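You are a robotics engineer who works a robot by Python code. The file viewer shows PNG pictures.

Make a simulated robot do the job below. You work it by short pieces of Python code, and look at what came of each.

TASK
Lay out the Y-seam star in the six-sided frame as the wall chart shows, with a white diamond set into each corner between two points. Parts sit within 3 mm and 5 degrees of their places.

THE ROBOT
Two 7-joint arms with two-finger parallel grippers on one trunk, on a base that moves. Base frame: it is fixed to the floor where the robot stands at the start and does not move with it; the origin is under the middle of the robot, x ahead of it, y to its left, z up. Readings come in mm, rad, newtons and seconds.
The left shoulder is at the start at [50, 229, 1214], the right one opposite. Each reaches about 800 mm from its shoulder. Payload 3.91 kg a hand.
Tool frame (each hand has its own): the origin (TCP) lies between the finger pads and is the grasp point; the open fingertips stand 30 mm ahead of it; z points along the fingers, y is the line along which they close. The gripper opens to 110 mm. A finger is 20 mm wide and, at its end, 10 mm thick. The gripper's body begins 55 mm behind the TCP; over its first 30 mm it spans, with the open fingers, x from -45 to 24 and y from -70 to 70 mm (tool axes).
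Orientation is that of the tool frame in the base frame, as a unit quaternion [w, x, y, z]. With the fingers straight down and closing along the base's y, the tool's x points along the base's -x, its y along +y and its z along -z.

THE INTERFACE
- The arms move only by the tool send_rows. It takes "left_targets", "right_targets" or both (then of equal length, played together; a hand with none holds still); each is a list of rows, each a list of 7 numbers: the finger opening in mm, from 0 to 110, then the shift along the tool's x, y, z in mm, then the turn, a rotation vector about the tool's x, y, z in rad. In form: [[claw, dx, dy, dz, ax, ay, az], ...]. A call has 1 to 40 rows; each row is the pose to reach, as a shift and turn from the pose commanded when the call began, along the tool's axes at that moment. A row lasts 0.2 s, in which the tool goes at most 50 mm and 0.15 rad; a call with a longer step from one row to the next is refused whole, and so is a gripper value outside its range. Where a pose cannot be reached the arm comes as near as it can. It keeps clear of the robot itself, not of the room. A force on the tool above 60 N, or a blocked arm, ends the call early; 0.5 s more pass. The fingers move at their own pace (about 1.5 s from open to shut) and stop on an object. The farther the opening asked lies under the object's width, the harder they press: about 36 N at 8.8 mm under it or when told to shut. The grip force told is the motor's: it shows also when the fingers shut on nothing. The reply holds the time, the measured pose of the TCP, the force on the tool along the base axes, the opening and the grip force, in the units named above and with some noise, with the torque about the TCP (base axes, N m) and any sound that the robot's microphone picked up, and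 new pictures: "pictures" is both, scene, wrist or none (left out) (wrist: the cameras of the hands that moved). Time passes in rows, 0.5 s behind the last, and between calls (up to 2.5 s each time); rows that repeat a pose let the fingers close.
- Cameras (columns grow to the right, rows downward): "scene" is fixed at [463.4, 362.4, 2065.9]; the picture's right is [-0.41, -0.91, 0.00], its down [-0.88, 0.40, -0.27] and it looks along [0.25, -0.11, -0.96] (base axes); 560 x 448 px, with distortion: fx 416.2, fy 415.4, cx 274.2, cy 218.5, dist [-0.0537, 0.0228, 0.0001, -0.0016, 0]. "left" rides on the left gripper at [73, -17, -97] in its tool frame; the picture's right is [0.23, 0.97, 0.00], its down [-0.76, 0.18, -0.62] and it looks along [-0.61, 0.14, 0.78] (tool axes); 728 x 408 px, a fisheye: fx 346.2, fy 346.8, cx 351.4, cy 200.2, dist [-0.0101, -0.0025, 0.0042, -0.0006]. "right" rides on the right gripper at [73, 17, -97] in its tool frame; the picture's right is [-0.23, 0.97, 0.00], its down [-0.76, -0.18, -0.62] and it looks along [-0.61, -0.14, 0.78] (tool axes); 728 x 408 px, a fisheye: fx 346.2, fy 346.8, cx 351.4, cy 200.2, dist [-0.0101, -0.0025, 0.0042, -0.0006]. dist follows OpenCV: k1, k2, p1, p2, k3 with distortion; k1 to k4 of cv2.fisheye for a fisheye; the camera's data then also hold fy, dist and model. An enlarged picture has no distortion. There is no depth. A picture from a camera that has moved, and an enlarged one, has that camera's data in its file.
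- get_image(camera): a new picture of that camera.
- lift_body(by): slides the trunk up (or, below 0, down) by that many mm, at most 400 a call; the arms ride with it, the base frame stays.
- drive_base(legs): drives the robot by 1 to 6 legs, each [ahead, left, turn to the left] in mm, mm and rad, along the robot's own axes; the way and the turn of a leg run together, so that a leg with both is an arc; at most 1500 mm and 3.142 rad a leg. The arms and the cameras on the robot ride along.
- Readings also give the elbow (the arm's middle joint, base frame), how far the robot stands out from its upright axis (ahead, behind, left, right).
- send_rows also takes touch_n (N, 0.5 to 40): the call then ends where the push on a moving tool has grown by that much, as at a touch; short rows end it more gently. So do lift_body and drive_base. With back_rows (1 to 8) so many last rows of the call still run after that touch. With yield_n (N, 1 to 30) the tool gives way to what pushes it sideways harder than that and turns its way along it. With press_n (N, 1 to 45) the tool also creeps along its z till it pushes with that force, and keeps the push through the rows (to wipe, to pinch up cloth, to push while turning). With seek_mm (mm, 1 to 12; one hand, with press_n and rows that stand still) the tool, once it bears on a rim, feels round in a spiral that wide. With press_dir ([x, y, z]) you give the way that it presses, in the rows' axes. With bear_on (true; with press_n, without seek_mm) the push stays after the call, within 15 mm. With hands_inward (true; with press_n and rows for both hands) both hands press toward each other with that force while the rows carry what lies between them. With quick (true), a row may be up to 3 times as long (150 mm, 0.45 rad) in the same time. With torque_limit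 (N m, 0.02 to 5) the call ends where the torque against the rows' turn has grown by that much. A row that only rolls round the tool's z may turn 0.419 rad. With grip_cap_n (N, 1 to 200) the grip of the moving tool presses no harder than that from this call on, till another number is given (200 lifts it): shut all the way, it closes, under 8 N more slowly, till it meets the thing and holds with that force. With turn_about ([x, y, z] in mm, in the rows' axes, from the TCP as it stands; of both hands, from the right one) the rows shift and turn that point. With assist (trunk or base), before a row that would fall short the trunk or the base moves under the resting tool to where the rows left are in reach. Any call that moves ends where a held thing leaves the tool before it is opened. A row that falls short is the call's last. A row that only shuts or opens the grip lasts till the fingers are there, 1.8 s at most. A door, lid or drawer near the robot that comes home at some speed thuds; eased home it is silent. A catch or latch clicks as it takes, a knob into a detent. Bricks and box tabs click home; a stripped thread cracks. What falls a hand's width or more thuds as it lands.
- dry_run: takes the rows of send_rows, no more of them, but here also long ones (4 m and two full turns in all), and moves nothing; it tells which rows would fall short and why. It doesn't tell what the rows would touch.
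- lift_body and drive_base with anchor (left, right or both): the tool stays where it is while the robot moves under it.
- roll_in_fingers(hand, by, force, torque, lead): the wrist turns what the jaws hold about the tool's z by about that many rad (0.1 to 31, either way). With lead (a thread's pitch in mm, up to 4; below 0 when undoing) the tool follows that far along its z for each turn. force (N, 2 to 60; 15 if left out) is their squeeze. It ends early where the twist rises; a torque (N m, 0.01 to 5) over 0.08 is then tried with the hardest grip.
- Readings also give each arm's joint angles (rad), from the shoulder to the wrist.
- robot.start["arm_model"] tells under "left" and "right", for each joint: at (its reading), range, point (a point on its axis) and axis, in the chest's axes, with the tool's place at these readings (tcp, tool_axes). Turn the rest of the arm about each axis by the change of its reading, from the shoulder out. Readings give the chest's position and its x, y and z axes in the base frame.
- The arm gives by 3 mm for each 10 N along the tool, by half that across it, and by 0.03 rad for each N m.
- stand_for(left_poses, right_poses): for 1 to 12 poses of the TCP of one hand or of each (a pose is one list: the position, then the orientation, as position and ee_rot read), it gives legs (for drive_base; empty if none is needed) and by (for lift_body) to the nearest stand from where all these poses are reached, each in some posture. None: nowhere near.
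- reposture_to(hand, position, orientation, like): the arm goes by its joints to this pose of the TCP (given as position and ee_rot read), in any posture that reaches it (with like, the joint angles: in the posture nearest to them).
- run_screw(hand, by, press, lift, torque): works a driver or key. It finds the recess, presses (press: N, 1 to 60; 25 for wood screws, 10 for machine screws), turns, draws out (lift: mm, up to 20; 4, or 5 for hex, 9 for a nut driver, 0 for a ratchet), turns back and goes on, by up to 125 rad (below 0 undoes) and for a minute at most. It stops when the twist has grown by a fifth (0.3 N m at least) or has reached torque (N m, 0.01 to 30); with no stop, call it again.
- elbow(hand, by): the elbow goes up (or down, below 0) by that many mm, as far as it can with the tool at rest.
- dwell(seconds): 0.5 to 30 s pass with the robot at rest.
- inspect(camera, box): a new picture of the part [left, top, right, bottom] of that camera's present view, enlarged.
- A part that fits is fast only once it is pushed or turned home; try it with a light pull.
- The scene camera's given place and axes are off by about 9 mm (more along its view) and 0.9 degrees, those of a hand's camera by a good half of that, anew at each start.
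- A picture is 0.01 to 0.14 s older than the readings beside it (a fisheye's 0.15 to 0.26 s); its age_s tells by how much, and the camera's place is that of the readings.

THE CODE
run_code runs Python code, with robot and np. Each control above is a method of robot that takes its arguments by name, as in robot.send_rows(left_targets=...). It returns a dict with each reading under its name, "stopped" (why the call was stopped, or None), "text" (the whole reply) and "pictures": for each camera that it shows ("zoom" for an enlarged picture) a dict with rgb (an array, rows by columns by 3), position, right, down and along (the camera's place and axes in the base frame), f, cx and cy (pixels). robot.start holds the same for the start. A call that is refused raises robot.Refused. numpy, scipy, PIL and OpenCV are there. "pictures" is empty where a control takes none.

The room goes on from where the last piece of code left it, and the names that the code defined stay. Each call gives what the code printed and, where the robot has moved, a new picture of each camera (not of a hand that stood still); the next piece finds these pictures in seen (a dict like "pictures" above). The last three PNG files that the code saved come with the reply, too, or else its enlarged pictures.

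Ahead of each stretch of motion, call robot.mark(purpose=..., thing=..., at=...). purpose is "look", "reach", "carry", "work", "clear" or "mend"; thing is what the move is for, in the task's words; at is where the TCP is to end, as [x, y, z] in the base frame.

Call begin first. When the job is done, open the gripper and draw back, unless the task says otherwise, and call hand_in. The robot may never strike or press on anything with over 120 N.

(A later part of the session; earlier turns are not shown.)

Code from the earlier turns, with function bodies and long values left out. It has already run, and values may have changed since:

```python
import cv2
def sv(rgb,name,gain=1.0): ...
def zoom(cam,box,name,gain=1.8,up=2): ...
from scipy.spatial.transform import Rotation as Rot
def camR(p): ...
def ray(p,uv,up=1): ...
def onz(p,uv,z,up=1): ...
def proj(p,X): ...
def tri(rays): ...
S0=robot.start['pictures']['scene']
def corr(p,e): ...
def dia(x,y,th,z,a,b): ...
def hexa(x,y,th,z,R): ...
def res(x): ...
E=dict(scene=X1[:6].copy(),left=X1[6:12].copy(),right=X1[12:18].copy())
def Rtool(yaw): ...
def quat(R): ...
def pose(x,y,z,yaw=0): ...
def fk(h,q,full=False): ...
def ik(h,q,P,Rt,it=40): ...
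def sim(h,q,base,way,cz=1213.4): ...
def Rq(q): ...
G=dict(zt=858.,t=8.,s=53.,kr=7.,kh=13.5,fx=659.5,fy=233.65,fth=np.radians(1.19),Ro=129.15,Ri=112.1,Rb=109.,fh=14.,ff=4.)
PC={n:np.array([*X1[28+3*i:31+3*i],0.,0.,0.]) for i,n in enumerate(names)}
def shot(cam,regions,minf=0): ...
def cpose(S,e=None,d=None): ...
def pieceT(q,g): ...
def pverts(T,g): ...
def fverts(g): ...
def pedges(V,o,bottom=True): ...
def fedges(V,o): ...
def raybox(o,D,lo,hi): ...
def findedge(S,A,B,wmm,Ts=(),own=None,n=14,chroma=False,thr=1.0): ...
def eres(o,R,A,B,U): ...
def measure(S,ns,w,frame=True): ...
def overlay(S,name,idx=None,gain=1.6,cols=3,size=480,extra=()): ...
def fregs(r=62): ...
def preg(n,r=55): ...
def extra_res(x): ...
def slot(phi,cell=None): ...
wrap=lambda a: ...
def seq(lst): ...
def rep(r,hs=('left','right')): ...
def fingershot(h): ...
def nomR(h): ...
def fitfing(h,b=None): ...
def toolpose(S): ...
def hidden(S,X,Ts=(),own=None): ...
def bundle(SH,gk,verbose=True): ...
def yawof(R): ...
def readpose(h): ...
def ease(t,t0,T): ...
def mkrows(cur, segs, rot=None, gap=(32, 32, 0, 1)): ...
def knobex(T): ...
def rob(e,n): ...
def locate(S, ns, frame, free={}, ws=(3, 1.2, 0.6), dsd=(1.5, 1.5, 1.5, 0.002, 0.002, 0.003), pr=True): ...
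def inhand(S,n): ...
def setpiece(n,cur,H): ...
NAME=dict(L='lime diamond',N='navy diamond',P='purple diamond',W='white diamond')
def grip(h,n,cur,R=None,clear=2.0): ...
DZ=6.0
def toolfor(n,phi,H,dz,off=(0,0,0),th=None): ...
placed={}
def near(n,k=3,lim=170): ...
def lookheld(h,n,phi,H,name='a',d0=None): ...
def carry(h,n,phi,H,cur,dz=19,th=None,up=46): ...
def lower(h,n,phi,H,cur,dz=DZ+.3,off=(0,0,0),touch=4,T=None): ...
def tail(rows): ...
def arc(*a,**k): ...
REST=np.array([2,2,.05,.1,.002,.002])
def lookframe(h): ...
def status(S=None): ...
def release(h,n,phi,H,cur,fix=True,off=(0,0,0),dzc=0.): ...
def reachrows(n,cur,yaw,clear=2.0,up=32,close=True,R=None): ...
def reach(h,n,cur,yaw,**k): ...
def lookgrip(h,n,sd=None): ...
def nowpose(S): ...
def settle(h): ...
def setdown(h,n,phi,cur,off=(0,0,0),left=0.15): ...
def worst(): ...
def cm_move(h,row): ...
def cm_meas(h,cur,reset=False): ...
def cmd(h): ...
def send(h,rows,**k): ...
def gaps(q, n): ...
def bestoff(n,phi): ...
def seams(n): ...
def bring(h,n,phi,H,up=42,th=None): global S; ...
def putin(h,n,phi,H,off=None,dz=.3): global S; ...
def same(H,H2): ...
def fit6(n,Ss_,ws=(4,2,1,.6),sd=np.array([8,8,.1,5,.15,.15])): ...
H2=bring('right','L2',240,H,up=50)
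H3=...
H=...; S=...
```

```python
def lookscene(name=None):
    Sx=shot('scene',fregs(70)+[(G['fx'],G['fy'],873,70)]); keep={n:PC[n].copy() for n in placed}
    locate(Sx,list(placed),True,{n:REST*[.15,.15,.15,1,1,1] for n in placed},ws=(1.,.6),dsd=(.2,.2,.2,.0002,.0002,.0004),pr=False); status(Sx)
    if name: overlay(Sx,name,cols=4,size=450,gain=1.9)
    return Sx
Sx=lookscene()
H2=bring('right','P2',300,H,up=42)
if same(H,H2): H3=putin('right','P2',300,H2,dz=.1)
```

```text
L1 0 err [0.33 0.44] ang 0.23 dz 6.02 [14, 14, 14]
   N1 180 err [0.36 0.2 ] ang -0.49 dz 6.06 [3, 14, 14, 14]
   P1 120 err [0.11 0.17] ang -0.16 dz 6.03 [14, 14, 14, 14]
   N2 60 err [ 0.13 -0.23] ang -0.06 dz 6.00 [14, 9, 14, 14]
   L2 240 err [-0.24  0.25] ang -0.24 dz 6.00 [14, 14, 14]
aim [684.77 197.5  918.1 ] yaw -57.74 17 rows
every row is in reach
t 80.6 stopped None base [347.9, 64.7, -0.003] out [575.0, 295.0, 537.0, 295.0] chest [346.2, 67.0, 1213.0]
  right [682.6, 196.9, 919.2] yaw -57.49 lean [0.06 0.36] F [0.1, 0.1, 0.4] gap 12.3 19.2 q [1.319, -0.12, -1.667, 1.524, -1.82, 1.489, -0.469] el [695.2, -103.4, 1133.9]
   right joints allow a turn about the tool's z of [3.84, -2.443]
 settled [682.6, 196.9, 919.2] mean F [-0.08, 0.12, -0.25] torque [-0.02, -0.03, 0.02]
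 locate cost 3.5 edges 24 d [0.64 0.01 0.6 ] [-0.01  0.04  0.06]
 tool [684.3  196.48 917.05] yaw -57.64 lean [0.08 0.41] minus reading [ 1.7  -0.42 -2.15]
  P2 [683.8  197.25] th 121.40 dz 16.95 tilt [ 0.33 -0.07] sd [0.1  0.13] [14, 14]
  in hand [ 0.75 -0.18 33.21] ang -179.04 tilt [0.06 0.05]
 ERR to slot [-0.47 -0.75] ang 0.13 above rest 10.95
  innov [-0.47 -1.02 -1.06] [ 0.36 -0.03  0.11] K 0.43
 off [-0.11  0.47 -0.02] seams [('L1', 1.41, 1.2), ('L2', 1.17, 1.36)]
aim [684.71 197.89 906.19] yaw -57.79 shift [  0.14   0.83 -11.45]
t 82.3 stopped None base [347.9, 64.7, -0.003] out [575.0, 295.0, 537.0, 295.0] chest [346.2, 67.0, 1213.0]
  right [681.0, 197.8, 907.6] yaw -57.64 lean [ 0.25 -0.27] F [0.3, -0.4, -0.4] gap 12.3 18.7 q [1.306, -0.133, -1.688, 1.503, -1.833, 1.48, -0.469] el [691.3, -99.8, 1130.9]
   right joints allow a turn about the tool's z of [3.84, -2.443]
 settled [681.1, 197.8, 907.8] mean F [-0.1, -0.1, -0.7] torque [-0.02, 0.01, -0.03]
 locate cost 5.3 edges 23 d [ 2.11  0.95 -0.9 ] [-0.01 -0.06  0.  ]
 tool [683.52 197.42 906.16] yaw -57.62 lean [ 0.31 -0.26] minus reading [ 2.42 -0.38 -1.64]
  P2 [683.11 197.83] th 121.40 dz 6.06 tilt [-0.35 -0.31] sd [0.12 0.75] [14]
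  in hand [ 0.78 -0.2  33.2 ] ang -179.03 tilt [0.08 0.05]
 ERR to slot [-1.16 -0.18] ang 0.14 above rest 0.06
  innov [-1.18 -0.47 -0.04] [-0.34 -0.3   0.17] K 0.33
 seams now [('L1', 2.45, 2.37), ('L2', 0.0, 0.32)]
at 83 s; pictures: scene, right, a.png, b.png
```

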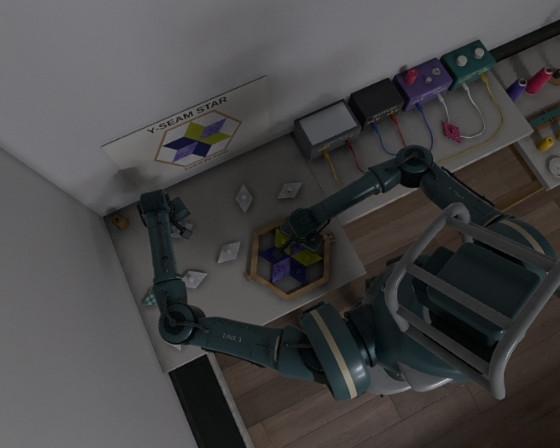

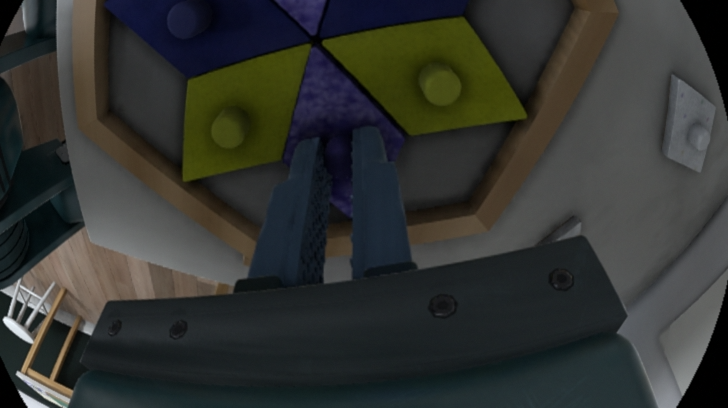

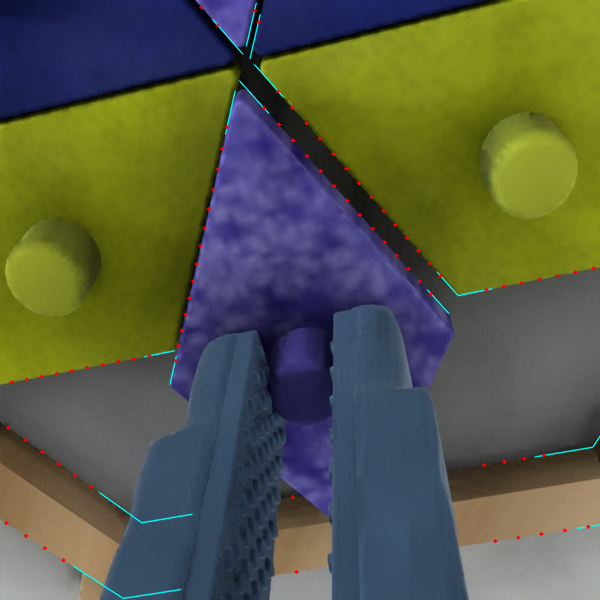

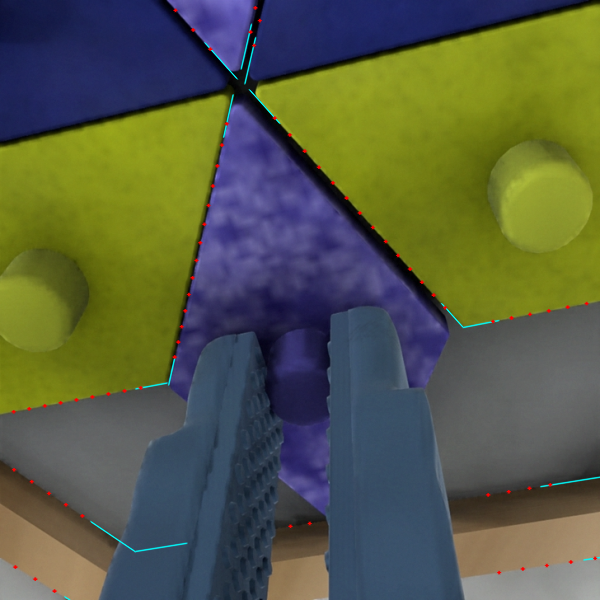

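```python
def nudge(h,n,d,dy=0.):
    cur=cmd(h); rows=mkrows(cur,[(0,.4,d)],(0,.4,Rot.from_euler('z',dy,degrees=True).as_matrix()@cur[1]),(0,0,0,1))
    robot.mark(purpose='carry',thing=NAME[n[0]],at=[float(v) for v in cur[0]+d]); r=send(h,rows); settle(h); return r
r=nudge('right','P2',np.array([.8,.4,.1]))
S,H3=lookheld('right','P2',300,H2); cm_meas('right',toolpose(S)); seams('P2'); overlay(S,'b',idx=[S['z0']],size=600,gain=1.8)
```

```text
t 83.4 stopped None base [347.9, 64.7, -0.003] out [575.0, 295.0, 537.0, 295.0] chest [346.2, 67.1, 1213.0]
  right [683.7, 198.4, 907.4] yaw -57.64 lean [ 0.25 -0.27] F [-0.3, -0.3, -0.8] gap 12.3 18.9 q [1.306, -0.136, -1.688, 1.494, -1.833, 1.478, -0.476] el [688.6, -98.0, 1130.9]
   right joints allow a turn about the tool's z of [3.84, -2.443]
 settled [683.9, 198.3, 907.5] mean F [-0.27, 0.08, -0.38] torque [0.0, -0.02, 0.02]
 locate cost 9.7 edges 24 d [0.44 0.15 0.24] [ 0.07 -0.03  0.08]
 tool [685.29 198.38 906.26] yaw -57.61 lean [ 0.3  -0.27] minus reading [ 1.39  0.08 -1.24]
  P2 [684.94 198.79] th 121.41 dz 6.17 tilt [-0.36 -0.31] sd [0.11 0.75] [14]
  in hand [ 0.75 -0.14 33.2 ] ang -179.02 tilt [0.08 0.04]
 ERR to slot [0.67 0.78] ang 0.14 above rest 0.17
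  innov [ 0.17  0.24 -0.02] [-0.23 -0.2   0.12] K 0.27
 seams now [('L1', 0.73, 0.66), ('L2', 1.85, 2.17)]
at 84 s; pictures: scene, b.png
```

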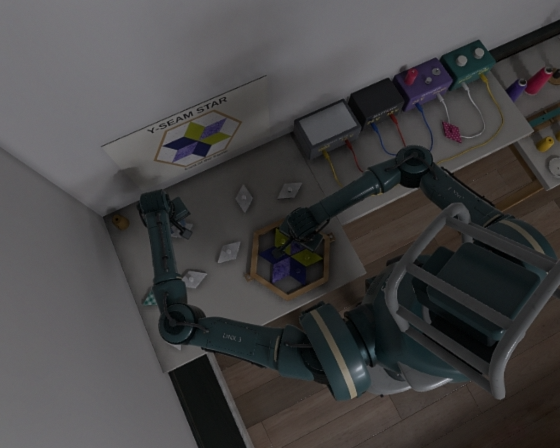

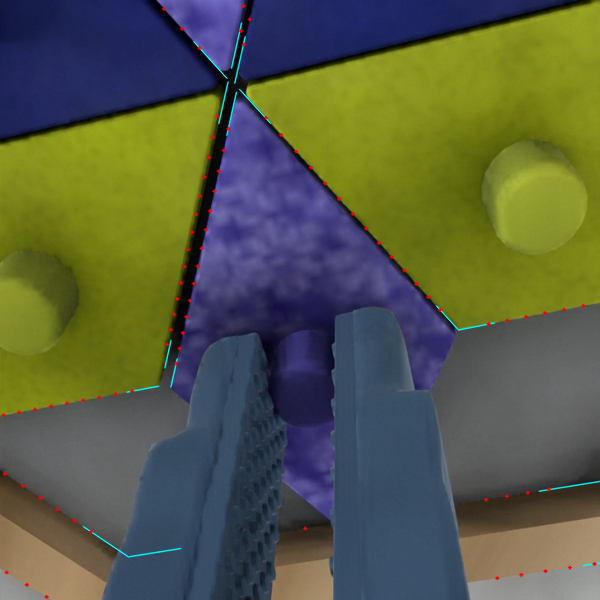

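```python
r=release('right','P2',300,H3,toolpose(S),fix=False)
S=lookframe('right')
if worst()<1.3:
    r=reach('right','W6',cmd('right'),-35,clear=2.3)
    if r:
        S,H=lookgrip('right','W6'); cm_meas('right',toolpose(S)); overlay(S,'a',cols=4,size=400,gain=1.8)
        Sx=lookscene('b')
```

```text
t 84.5 stopped None base [347.9, 64.7, -0.003] out [575.0, 295.0, 537.0, 295.0] chest [346.2, 67.1, 1213.0]
  right [684.0, 198.8, 908.6] yaw -58.15 lean [ 0.34 -0.32] F [0.3, 0.4, 1.3] gap 30.6 0.1 q [1.307, -0.138, -1.686, 1.489, -1.831, 1.48, -0.469] el [690.4, -98.1, 1133.3]
   left_mean force [-0.04, 0.04, -0.01]
   right_mean force [0.2, 0.05, 0.05]
   right joints allow a turn about the tool's z of [3.84, -2.443]
   L1 0 err [0.4  0.47] ang 0.24 dz 6.02 [14, 12, 14]
   N1 180 err [0.36 0.18] ang -0.48 dz 6.03 [14, 14, 7]
   P1 120 err [0.14 0.18] ang -0.27 dz 5.97 [5, 14, 11]
   N2 60 err [ 0.23 -0.46] ang -0.04 dz 6.03 [11, 12, 11]
   L2 240 err [-0.37  0.2 ] ang -0.02 dz 5.99 [14, 13, 14]
   P2 300 err [0.86 0.41] ang 0.22 dz 6.01 [4, 12, 9]
aim [845.48 153.28 899.19] 13 rows
every row is in reach
t 88.4 stopped None base [347.9, 64.7, -0.003] out [575.0, 295.0, 537.0, 295.0] chest [346.2, 67.1, 1213.0]
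  right [843.2, 152.0, 899.8] yaw -35.53 lean [0.18 0.18] F [0.0, 0.5, 0.3] gap 12.5 18.9 q [1.346, -0.12, -1.648, 0.965, -1.73, 1.401, -1.414] el [695.7, -102.1, 1143.6]
   right joints allow a turn about the tool's z of [4.538, -1.571]
 before [845.48 153.28] 100.07
 locate cost 11.5 edges 11 d [1.61 1.1  0.53] [ 0.07 -0.1   0.03]
 tool [844.92 152.32 899.4 ] yaw -35.48 lean [0.05 0.11] minus reading [ 1.72  0.32 -0.4 ]
  W6 [844.94 152.38] th 100.01 dz 0.15 tilt [-0.    0.02] sd [0.15 0.29] [14, 3, 11]
  in hand [ 0.   -0.   32.37] ang 44.51 tilt [0.01 0.13]
  innov [-0.56 -0.96  0.22] [ 0.11 -0.05 -0.48] K 0.36
   L1 0 err [0.33 0.41] ang 0.32 dz 6.02 [14, 14, 14]
   N1 180 err [0.33 0.09] ang -0.66 dz 6.03 [14, 14, 14]
   P1 120 err [0.11 0.19] ang -0.24 dz 5.97 [14, 14, 14, 14]
   N2 60 err [ 0.1  -0.41] ang -0.05 dz 6.03 [14, 9, 14, 14]
   L2 240 err [-0.29  0.26] ang -0.08 dz 5.99 [14, 14, 14]
   P2 300 err [0.86 0.49] ang -0.09 dz 6.01 [14, 14, 14]
at 88 s; pictures: scene, right, a.png, b.png
```

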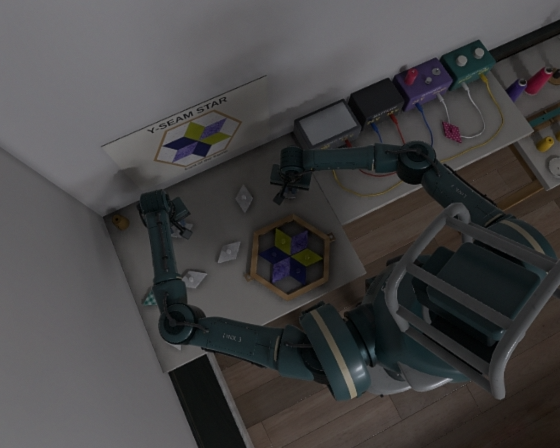

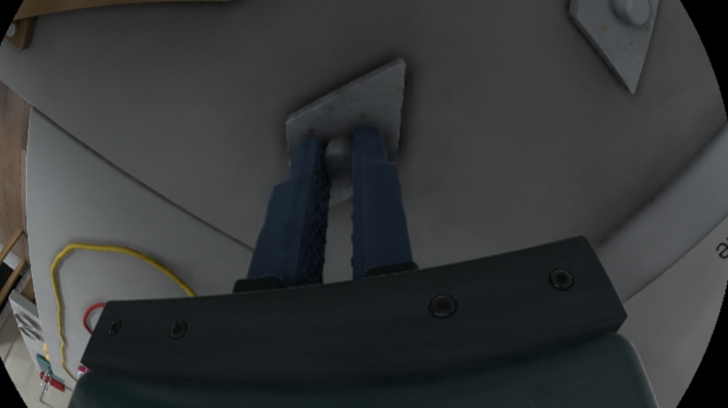

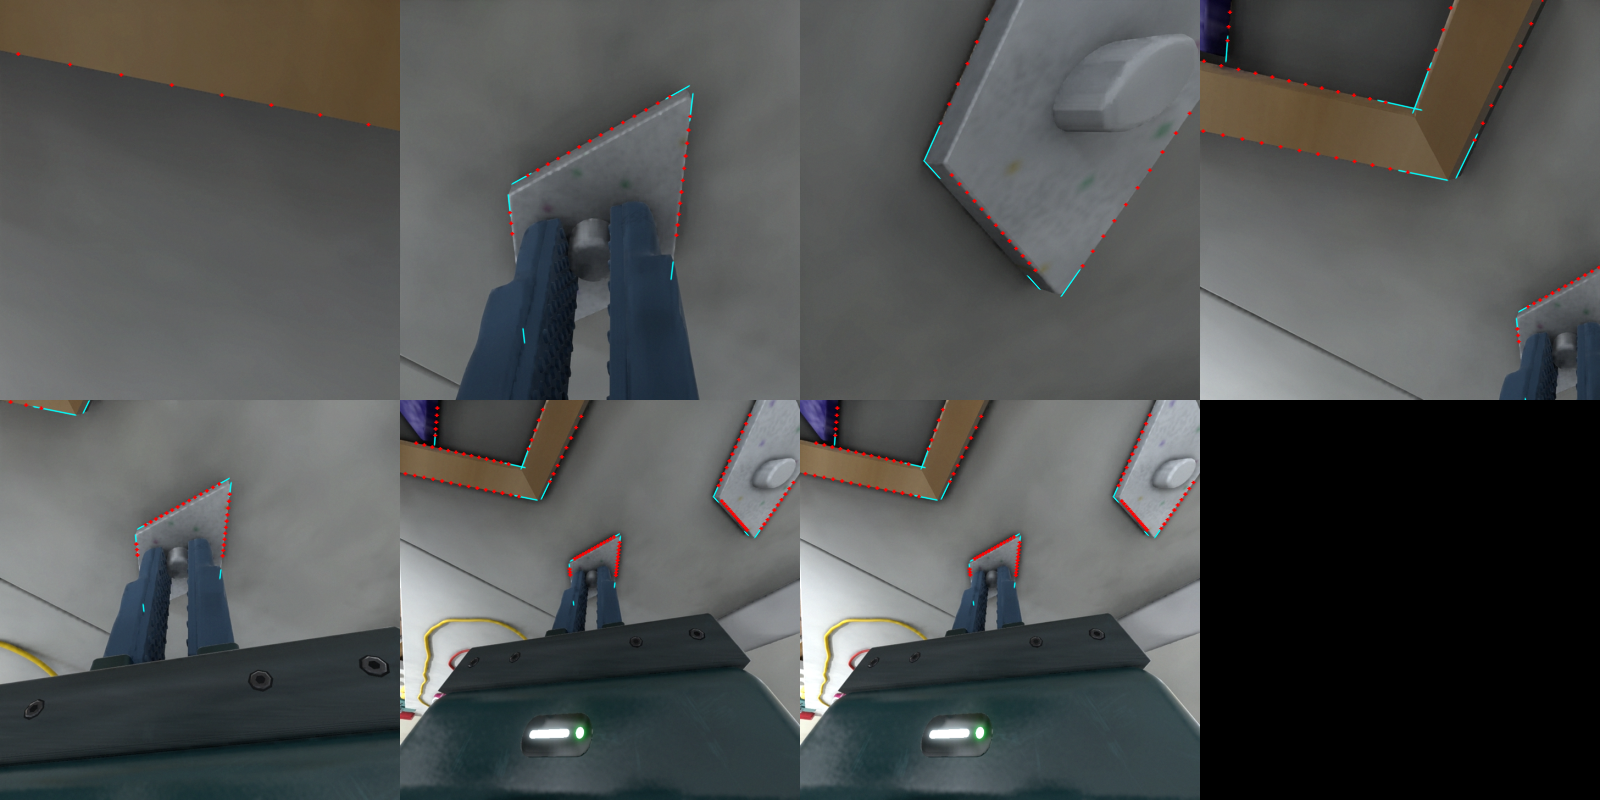

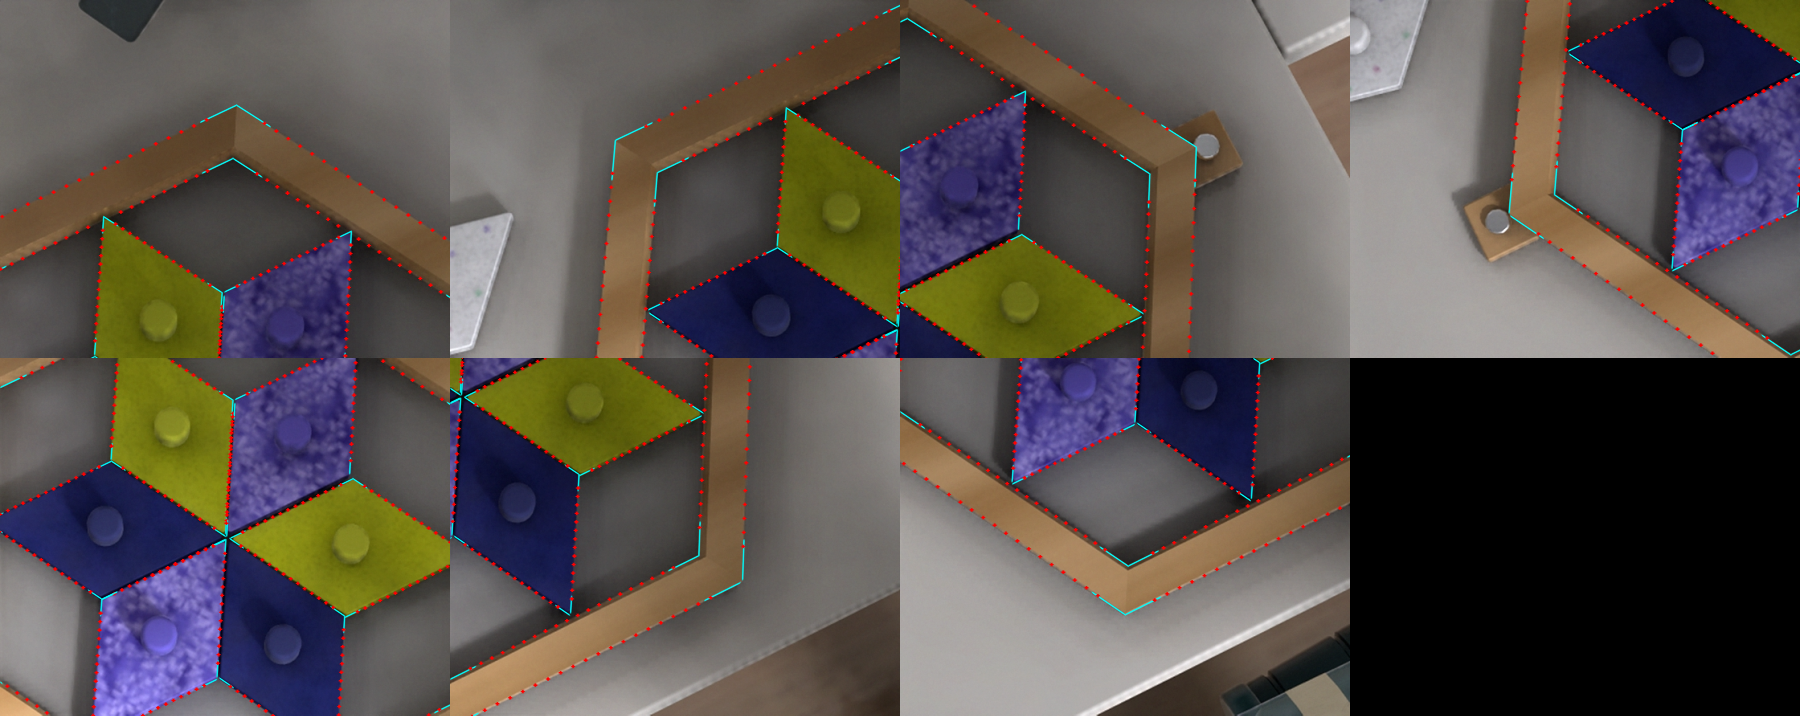

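```python
def putin(h,n,phi,H,off=None,dz=.1):
    global S
    off=bestoff(n,phi) if off is None else off
    r=lower(h,n,phi,H,cmd(h),dz=DZ+dz,off=off,touch=6,T=1.2); settle(h)
    S,H3=lookheld(h,n,phi,H); cm_meas(h,toolpose(S)); seams(n); overlay(S,'b',idx=[S['z0']],size=600,gain=1.6); return H3
H2=bring('right','W6',210,H,up=44)
if same(H,H2): H3=putin('right','W6',210,H2)
```

```text
aim [588.71 195.83 917.25] yaw -14.23 16 rows
every row is in reach
t 91.8 stopped None base [347.9, 64.7, -0.003] out [575.0, 295.0, 537.0, 295.0] chest [346.2, 67.1, 1212.9]
  right [586.2, 196.6, 918.4] yaw -14.14 lean [0.14 0.21] F [-1.5, 0.0, -0.6] gap 12.5 17.9 q [1.316, -0.183, -1.74, 1.765, -1.847, 1.501, -0.915] el [688.2, -85.7, 1135.5]
   right joints allow a turn about the tool's z of [4.189, -2.094]
 settled [586.1, 196.5, 918.6] mean F [0.19, 0.06, -0.43] torque [-0.01, 0.0, 0.01]
 locate cost 11.3 edges 21 d [1.53 0.55 0.96] [0.06 0.01 0.2 ]
 tool [588.02 197.12 916.77] yaw -14.17 lean [0.18 0.2 ] minus reading [ 1.92  0.62 -1.83]
  W6 [588.05 197.27] th 121.36 dz 17.63 tilt [ 0.04 -0.04] sd [0.13 0.12] [14, 3, 11]
  in hand [ 0.08  0.03 32.26] ang 44.47 tilt [-0.1   0.18]
 ERR to slot [-0.67  1.38] ang 0.10 above rest 11.63
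  innov [-0.68  1.29 -0.48] [ 0.07 -0.16  0.06] K 0.47
 off [-0.1   0.35 -0.32] seams [('L2', 1.14, 0.94), ('N1', 1.1, 1.39), ('F', 0.7, 0.44), ('F', 0.9, 0.64)]
aim [588.61 196.11 905.24] yaw -14.58 shift [  0.23  -0.33 -11.78]
t 93.8 stopped None base [347.9, 64.7, -0.003] out [575.0, 295.0, 537.0, 295.0] chest [346.2, 67.1, 1212.9]
  right [585.7, 197.0, 907.7] yaw -14.48 lean [0.13 0.1 ] F [-0.2, -0.2, 2.5] gap 12.5 19.0 q [1.299, -0.178, -1.765, 1.756, -1.866, 1.482, -0.911] el [686.9, -87.3, 1128.4]
   right joints allow a turn about the tool's z of [4.189, -2.094]
 settled [585.7, 197.0, 907.7] mean F [0.14, -0.26, 1.51] torque [-0.06, 0.04, 0.03]
 locate cost 11.9 edges 21 d [0.44 1.08 1.37] [-0.08 -0.03  0.04]
 tool [588.54 195.83 905.23] yaw -14.72 lean [0.16 0.23] minus reading [ 2.84 -1.17 -2.47]
  W6 [589.05 195.8 ] th 121.01 dz 6.21 tilt [-0.05  0.14] sd [0.14 0.12] [14, 3, 11]
  in hand [-0.46 -0.05 32.14] ang 44.27 tilt [-0.21  0.35]
 ERR to slot [ 0.34 -0.1 ] ang -0.25 above rest 0.21
  innov [-0.08 -0.28 -0.02] [ 0.08 -0.01 -0.14] K 0.34
 seams now [('F', 1.09, 0.87), ('F', 0.71, 0.49), ('L2', 0.67, 0.53), ('N1', 1.26, 1.61)]
at 94 s; pictures: scene, right, a.png, b.png
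```

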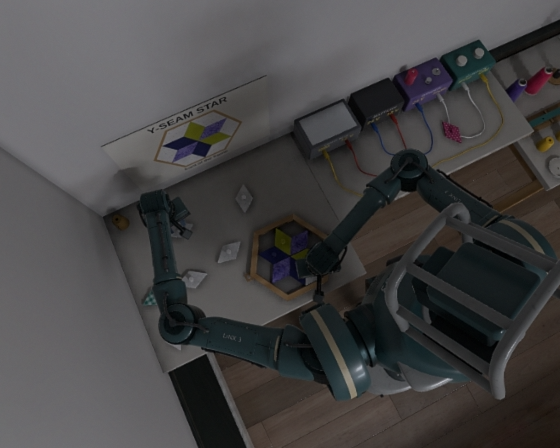

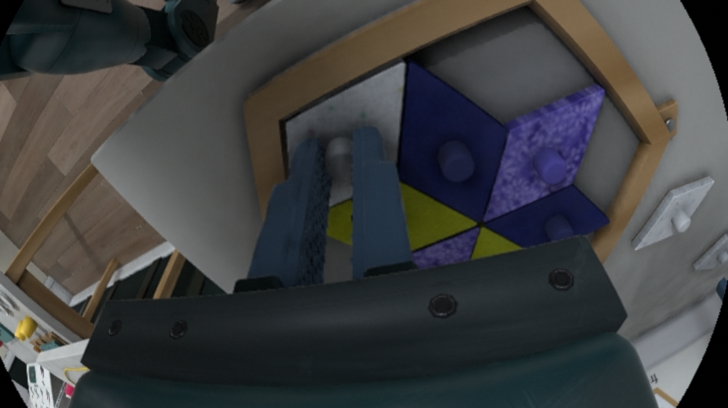

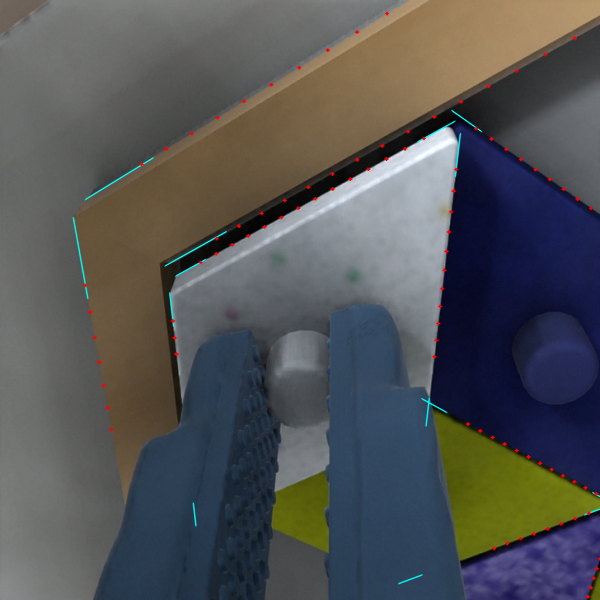

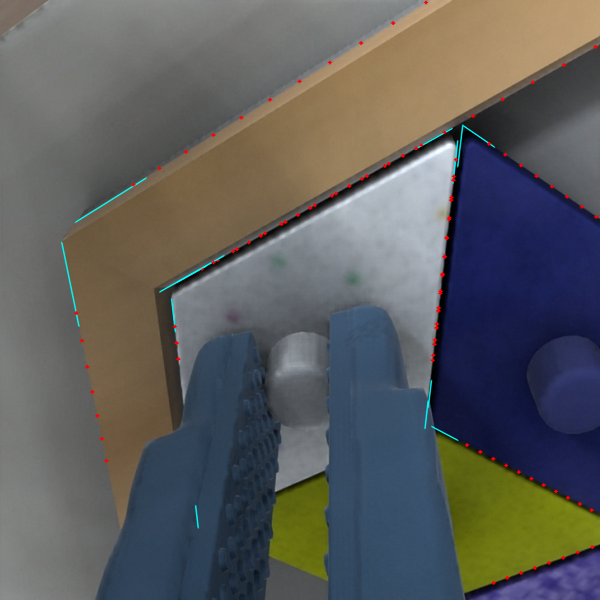

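```python
r=release('right','W6',210,H3,toolpose(S),fix=False)
S=lookframe('right')
SL=shot('left',[preg(m,52) for m in ('W3','W5','W4')]); locate(SL,['W3','W5'],False); cm_meas('left',toolpose(SL))
if worst()<1.3:
    cur=cmd('right'); PR=np.array([640,-150,1010.]); d=PR-cur[0]
    rr=mkrows(cur,[(0,1.4,[0,0,d[2]]),(.45,2.5,[d[0],d[1],0])],None,(30,30,0,1))
    cur=cmd('left'); PL=np.array([*PC['W3'][:2],G['zt']+G['t']+32.3]); d=PL-cur[0]
    rl=mkrows(cur,[(0,.6,[d[0],d[1],0]),(0,1.2,[0,0,d[2]])],(0,.6,Rtool(10)),(30,30,0,1))
    while len(rl)<len(rr): rl.append([0.]+rl[-1][1:])
    dr=robot.dry_run(left_targets=rl,right_targets=rr); print(len(rr),dr['text'])
    if 'would fall short' not in dr['text']:
        robot.mark(purpose='reach',thing='white diamond',at=[float(v) for v in PL])
        r=robot.send_rows(left_targets=rl,right_targets=rr); rep(r); cm_move('left',rl[-1]); cm_move('right',rr[-1])
        S,H=lookgrip('left','W3'); cm_meas('left',toolpose(S)); overlay(S,'a',idx=[S['z0']],size=600,gain=1.5)
        Sx=lookscene('b')
```

```text
t 95.1 stopped None base [347.9, 64.7, -0.003] out [575.0, 295.0, 537.0, 295.0] chest [346.2, 67.1, 1212.9]
  right [585.7, 197.0, 907.7] yaw -14.48 lean [0.13 0.1 ] F [0.4, 1.1, -0.6] gap 29.6 0.1 q [1.299, -0.178, -1.765, 1.756, -1.866, 1.482, -0.911] el [686.9, -87.3, 1128.4]
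   left_mean force [0.31, -0.15, 0.25]
   right_mean force [0.15, 0.0, 0.44]
   right joints allow a turn about the tool's z of [4.189, -2.094]
   L1 0 err [0.33 0.41] ang 0.32 dz 6.00 []
   N1 180 err [0.26 0.12] ang -0.57 dz 5.99 [14, 14, 6]
   P1 120 err [0.19 0.15] ang -0.18 dz 6.02 [14, 14, 14]
   N2 60 err [ 0.03 -0.3 ] ang 0.09 dz 6.00 [13, 8]
   L2 240 err [-0.28  0.31] ang -0.16 dz 6.00 [13, 3]
   P2 300 err [0.84 0.45] ang -0.05 dz 5.99 [5]
   W6 210 err [ 0.15 -0.2 ] ang -0.77 dz 5.98 [14, 10, 6]
 locate cost 6.1 edges 6 d [-0.15 -0.19  1.27] [-0.01  0.1  -0.34]
 tool [873.96 504.53 923.97] yaw 10.50 lean [-0.14 -0.31] minus reading [ 1.26  0.23 -2.63]
  innov [ 1.29 -0.76 -0.92] [-0.31  0.14  0.5 ] K 0.53
15 every row is in reach
t 98.6 stopped None base [347.9, 64.7, -0.003] out [572.0, 295.0, 535.0, 562.0] chest [346.2, 67.1, 1213.1]
  left [869.6, 505.8, 899.4] yaw 9.64 lean [-0.11 -0.01] F [-0.1, -0.8, -0.2] gap 12.4 17.8 q [1.154, 0.953, -1.286, 1.152, 1.375, -1.421, 0.347] el [576.3, 537.9, 1135.9]
  right [639.6, -150.9, 1012.5] yaw -14.48 lean [0.13 0.1 ] F [-0.9, -0.6, -0.1] gap 29.6 0.0 q [1.436, 1.148, -1.475, 2.456, -1.627, 1.593, -1.581] el [539.1, -434.4, 1195.5]
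   left joints allow a turn about the tool's z of [3.316, -2.618]
   right joints allow a turn about the tool's z of [4.538, -1.396]
 before [872.68 505.3 ] 85.79
 locate cost 0.1 edges 3 d [-0.04  0.13  0.14] [-0. -0. -0.]
 tool [871.85 505.19 898.55] yaw 9.61 lean [-0.15  0.1 ] minus reading [ 2.25 -0.61 -0.85]
  W3 [872.35 505.24] th 85.47 dz 0.00 tilt [0.   0.01] sd [1.22 1.22] [14, 14, 7]
  in hand [-0.57 -0.1  31.67] ang 104.14 tilt [0.12 0.12]
  innov [-0.83 -0.11 -0.63] [ 0.1   0.15 -0.39] K 0.37
   L1 0 err [0.31 0.39] ang 0.36 dz 6.00 [14, 14, 14]
   N1 180 err [0.31 0.12] ang -0.66 dz 6.00 [6, 14, 14, 14]
   P1 120 err [0.1  0.19] ang -0.21 dz 6.02 [14, 14, 14, 14]
   N2 60 err [ 0.06 -0.33] ang 0.08 dz 6.00 [14, 13, 14, 14]
   L2 240 err [-0.18  0.36] ang -0.04 dz 6.00 [7, 14, 14]
   P2 300 err [0.89 0.53] ang -0.29 dz 6.00 [14, 14, 14]
   W6 210 err [ 0.15 -0.15] ang -0.48 dz 5.98 [14, 14, 14, 14]
at 99 s; pictures: scene, right, left, a.png, b.png
```

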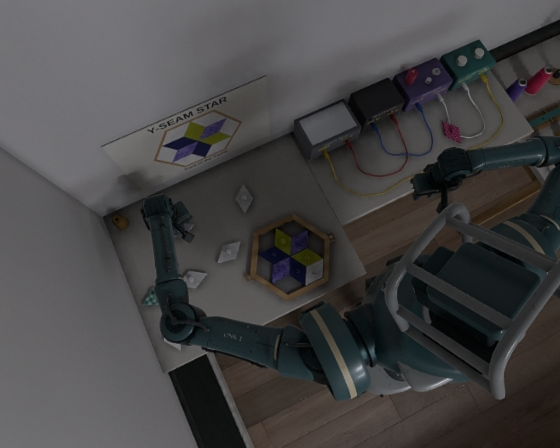

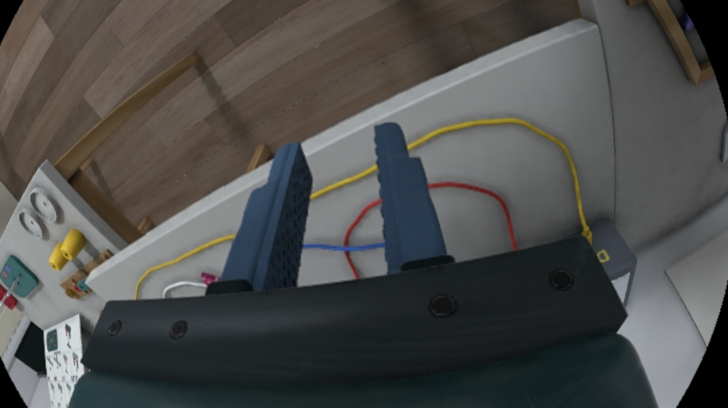

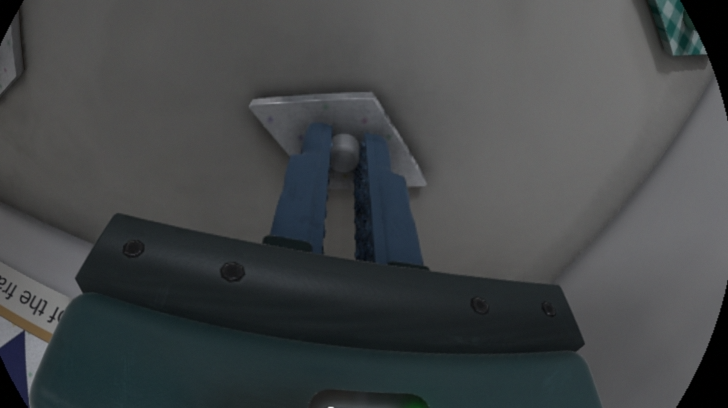

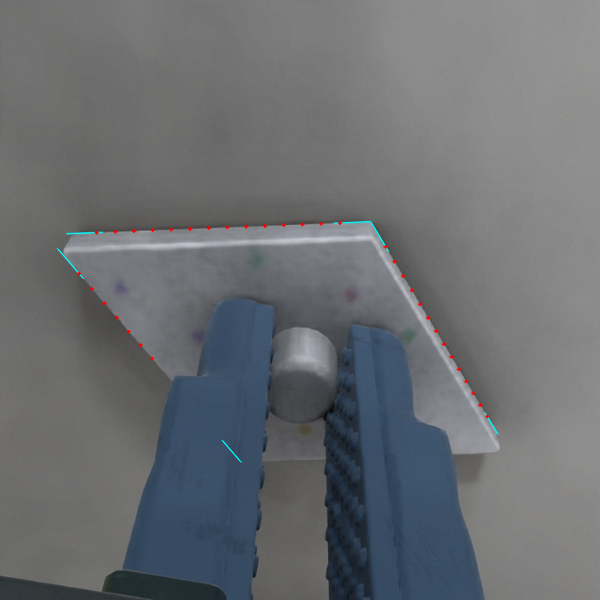

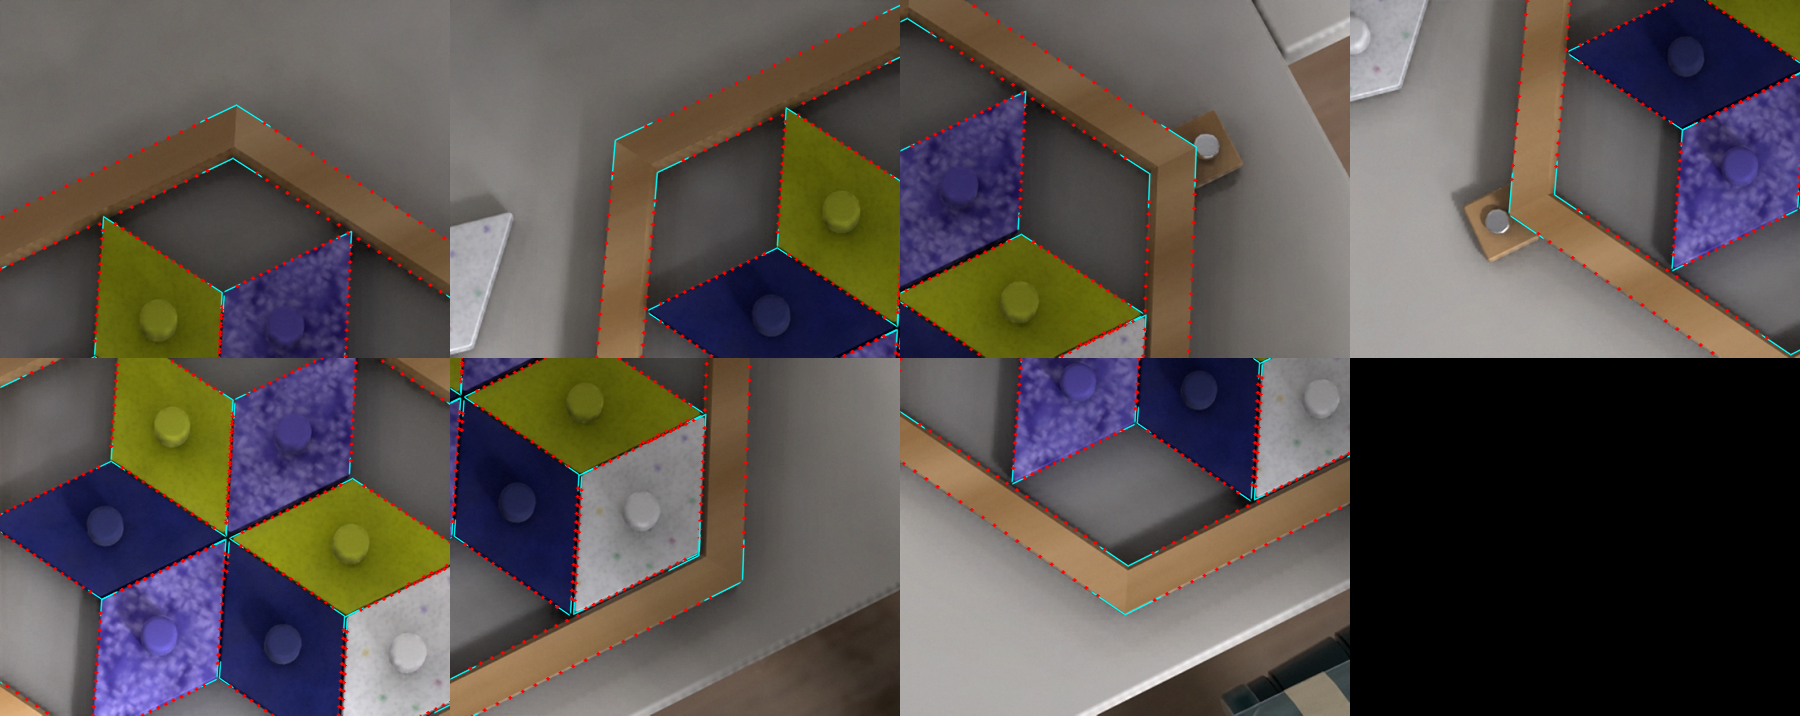

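```python
H2=bring('left','W3',330,H,up=44)
if same(H,H2): H3=putin('left','W3',330,H2,off=bestoff('W3',330)+[.15,-.05,0])
```

```text
aim [731.57 199.22 916.55] yaw -14.60 18 rows
every row is in reach
t 102.4 stopped None base [347.9, 64.7, -0.003] out [431.0, 295.0, 474.0, 562.0] chest [346.2, 67.1, 1212.6]
  left [728.8, 199.6, 917.1] yaw -14.82 lean [-0.08  0.24] F [-0.3, 0.1, -0.5] gap 12.4 17.5 q [1.121, 0.693, -1.403, 1.998, 1.206, -1.604, 1.011] el [622.5, 480.7, 1105.5]
   left joints allow a turn about the tool's z of [4.014, -2.094]
 settled [728.8, 199.5, 917.2] mean F [0.22, -0.01, -0.04] torque [0.04, -0.01, 0.0]
 locate cost 19.8 edges 28 d [ 0.28 -0.15  2.16] [-0.14  0.03 -0.02]
 tool [730.4  200.47 916.  ] yaw -14.79 lean [-0.01  0.31] minus reading [ 1.6   0.97 -1.2 ]
  W3 [730.87 200.37] th 61.11 dz 17.46 tilt [ 0.12 -0.  ] sd [0.12 0.13] [14, 14, 7]
  in hand [-0.53 -0.14 31.66] ang 104.10 tilt [0.06 0.18]
 ERR to slot [-1.18  1.31] ang -0.15 above rest 11.46
  innov [-1.17  1.25 -0.55] [ 0.16 -0.07 -0.19] K 0.55
 off [0.35 0.43 0.29] seams [('L1', 1.21, 1.15), ('P2', 0.52, 1.01), ('F', 0.58, 0.83), ('F', 0.18, 0.42)]
aim [732.08 199.6  904.64] yaw -14.35 shift [  1.16  -0.31 -11.6 ]
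t 104.9 stopped stopped in row 6 (left hand): the force on the tool changed by as much as was asked; the commanded pose now lies on the row's line, as far along as the tool got base [347.9, 64.7, -0.003] out [432.0, 295.0, 473.0, 562.0] chest [346.1, 67.1, 1212.5]
  left [731.4, 199.9, 908.0] yaw -14.48 lean [-0.2   0.26] F [-0.5, 0.0, 0.6] gap 12.5 18.2 q [1.105, 0.688, -1.41, 1.983, 1.187, -1.59, 1.011] el [620.7, 479.8, 1101.4]
   left joints allow a turn about the tool's z of [4.014, -2.269]
   stopped in row 6 (left hand) the force on the tool changed by as much as was asked; the commanded pose now lies on the row's line, as far along as the tool got
 settled [731.4, 199.9, 908.0] mean F [-0.09, -0.19, 0.36] torque [0.02, 0.02, -0.02]
 locate cost 19.0 edges 27 d [-0.01 -0.58  0.83] [-0.14  0.   -0.02]
 tool [731.38 199.69 907.02] yaw -14.30 lean [-0.05  0.33] minus reading [-0.02 -0.21 -0.98]
  W3 [732.13 199.13] th 60.71 dz 8.44 tilt [ 0.21 -0.11] sd [0.65 0.41] [13, 7]
  in hand [-0.95 -0.52 31.69] ang 104.99 tilt [0.19 0.08]
 ERR to slot [0.08 0.07] ang -0.56 above rest 2.44
  innov [-0.7   0.09  2.38] [0.14 0.04 0.04] K 1.00
 seams now [('L1', 1.93, 1.16), ('P2', 0.41, 0.18), ('F', 0.97, 0.5), ('F', 0.61, 0.14)]
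at 105 s; pictures: scene, left, a.png, b.png
```

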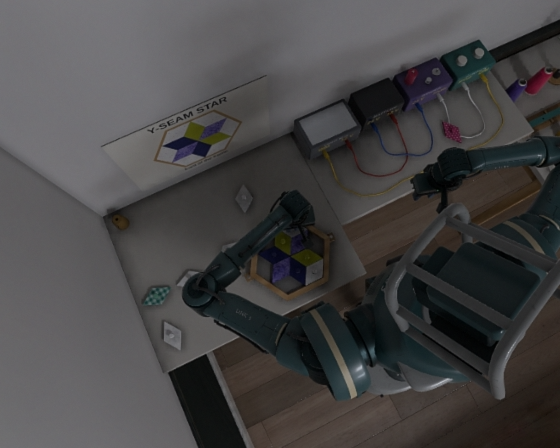

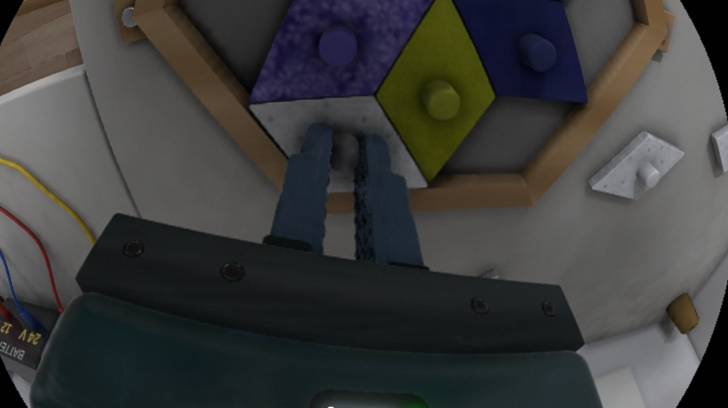

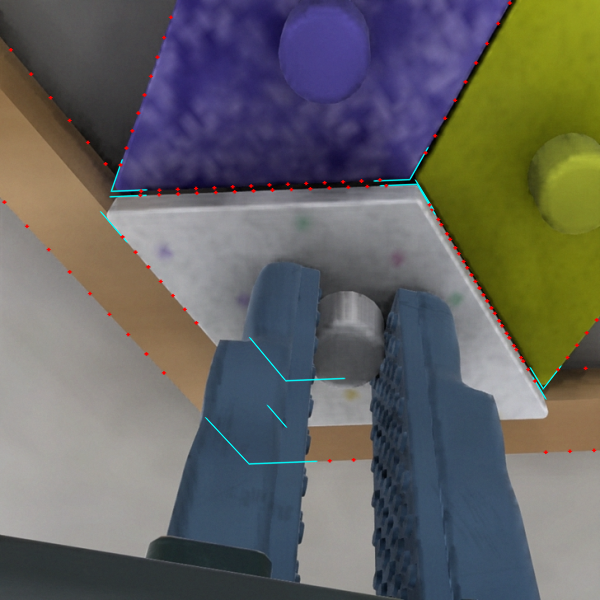

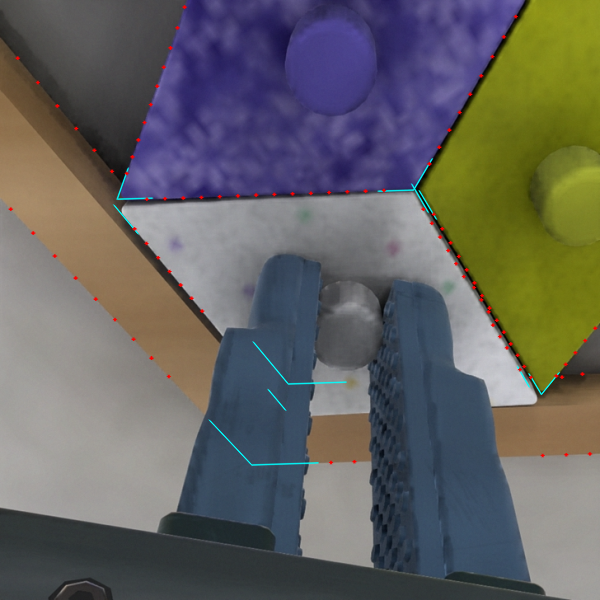

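```python
pz=S['zs'][S['z0']]; sv(cv2.resize(pz['rgb'],None,fx=1.5,fy=1.5,interpolation=cv2.INTER_CUBIC),'a.png',1.9)
Sr_=shot('right',[(735,195,875,50)]); 
b=Sr_['base']; uv=proj(corr(b,E['right']),[[735,195,875]])[0]; print(uv)
zoom('right',[int(uv[0]-35),max(int(uv[1]-35),0),min(int(uv[0]+25),728),int(uv[1]+35)],'b',2.2,1.3)
uv=proj(corr(S0,E['scene']),[[735,195,875]])[0]
zoom('scene',[int(uv[0]-30),int(uv[1]-25),int(uv[0]+30),int(uv[1]+25)],'c',2.2,1.6)
```

```text
[708.25  48.57]
b 1.30 times; it has an f, cx and cy of its own 450.8 -238.8 966.5 (728, 728, 3)
c 8.87 times; it has an f, cx and cy of its own 3691.9 121.6 156.0 (445, 560, 3)
at 105 s; pictures: a.png, b.png, c.png
```

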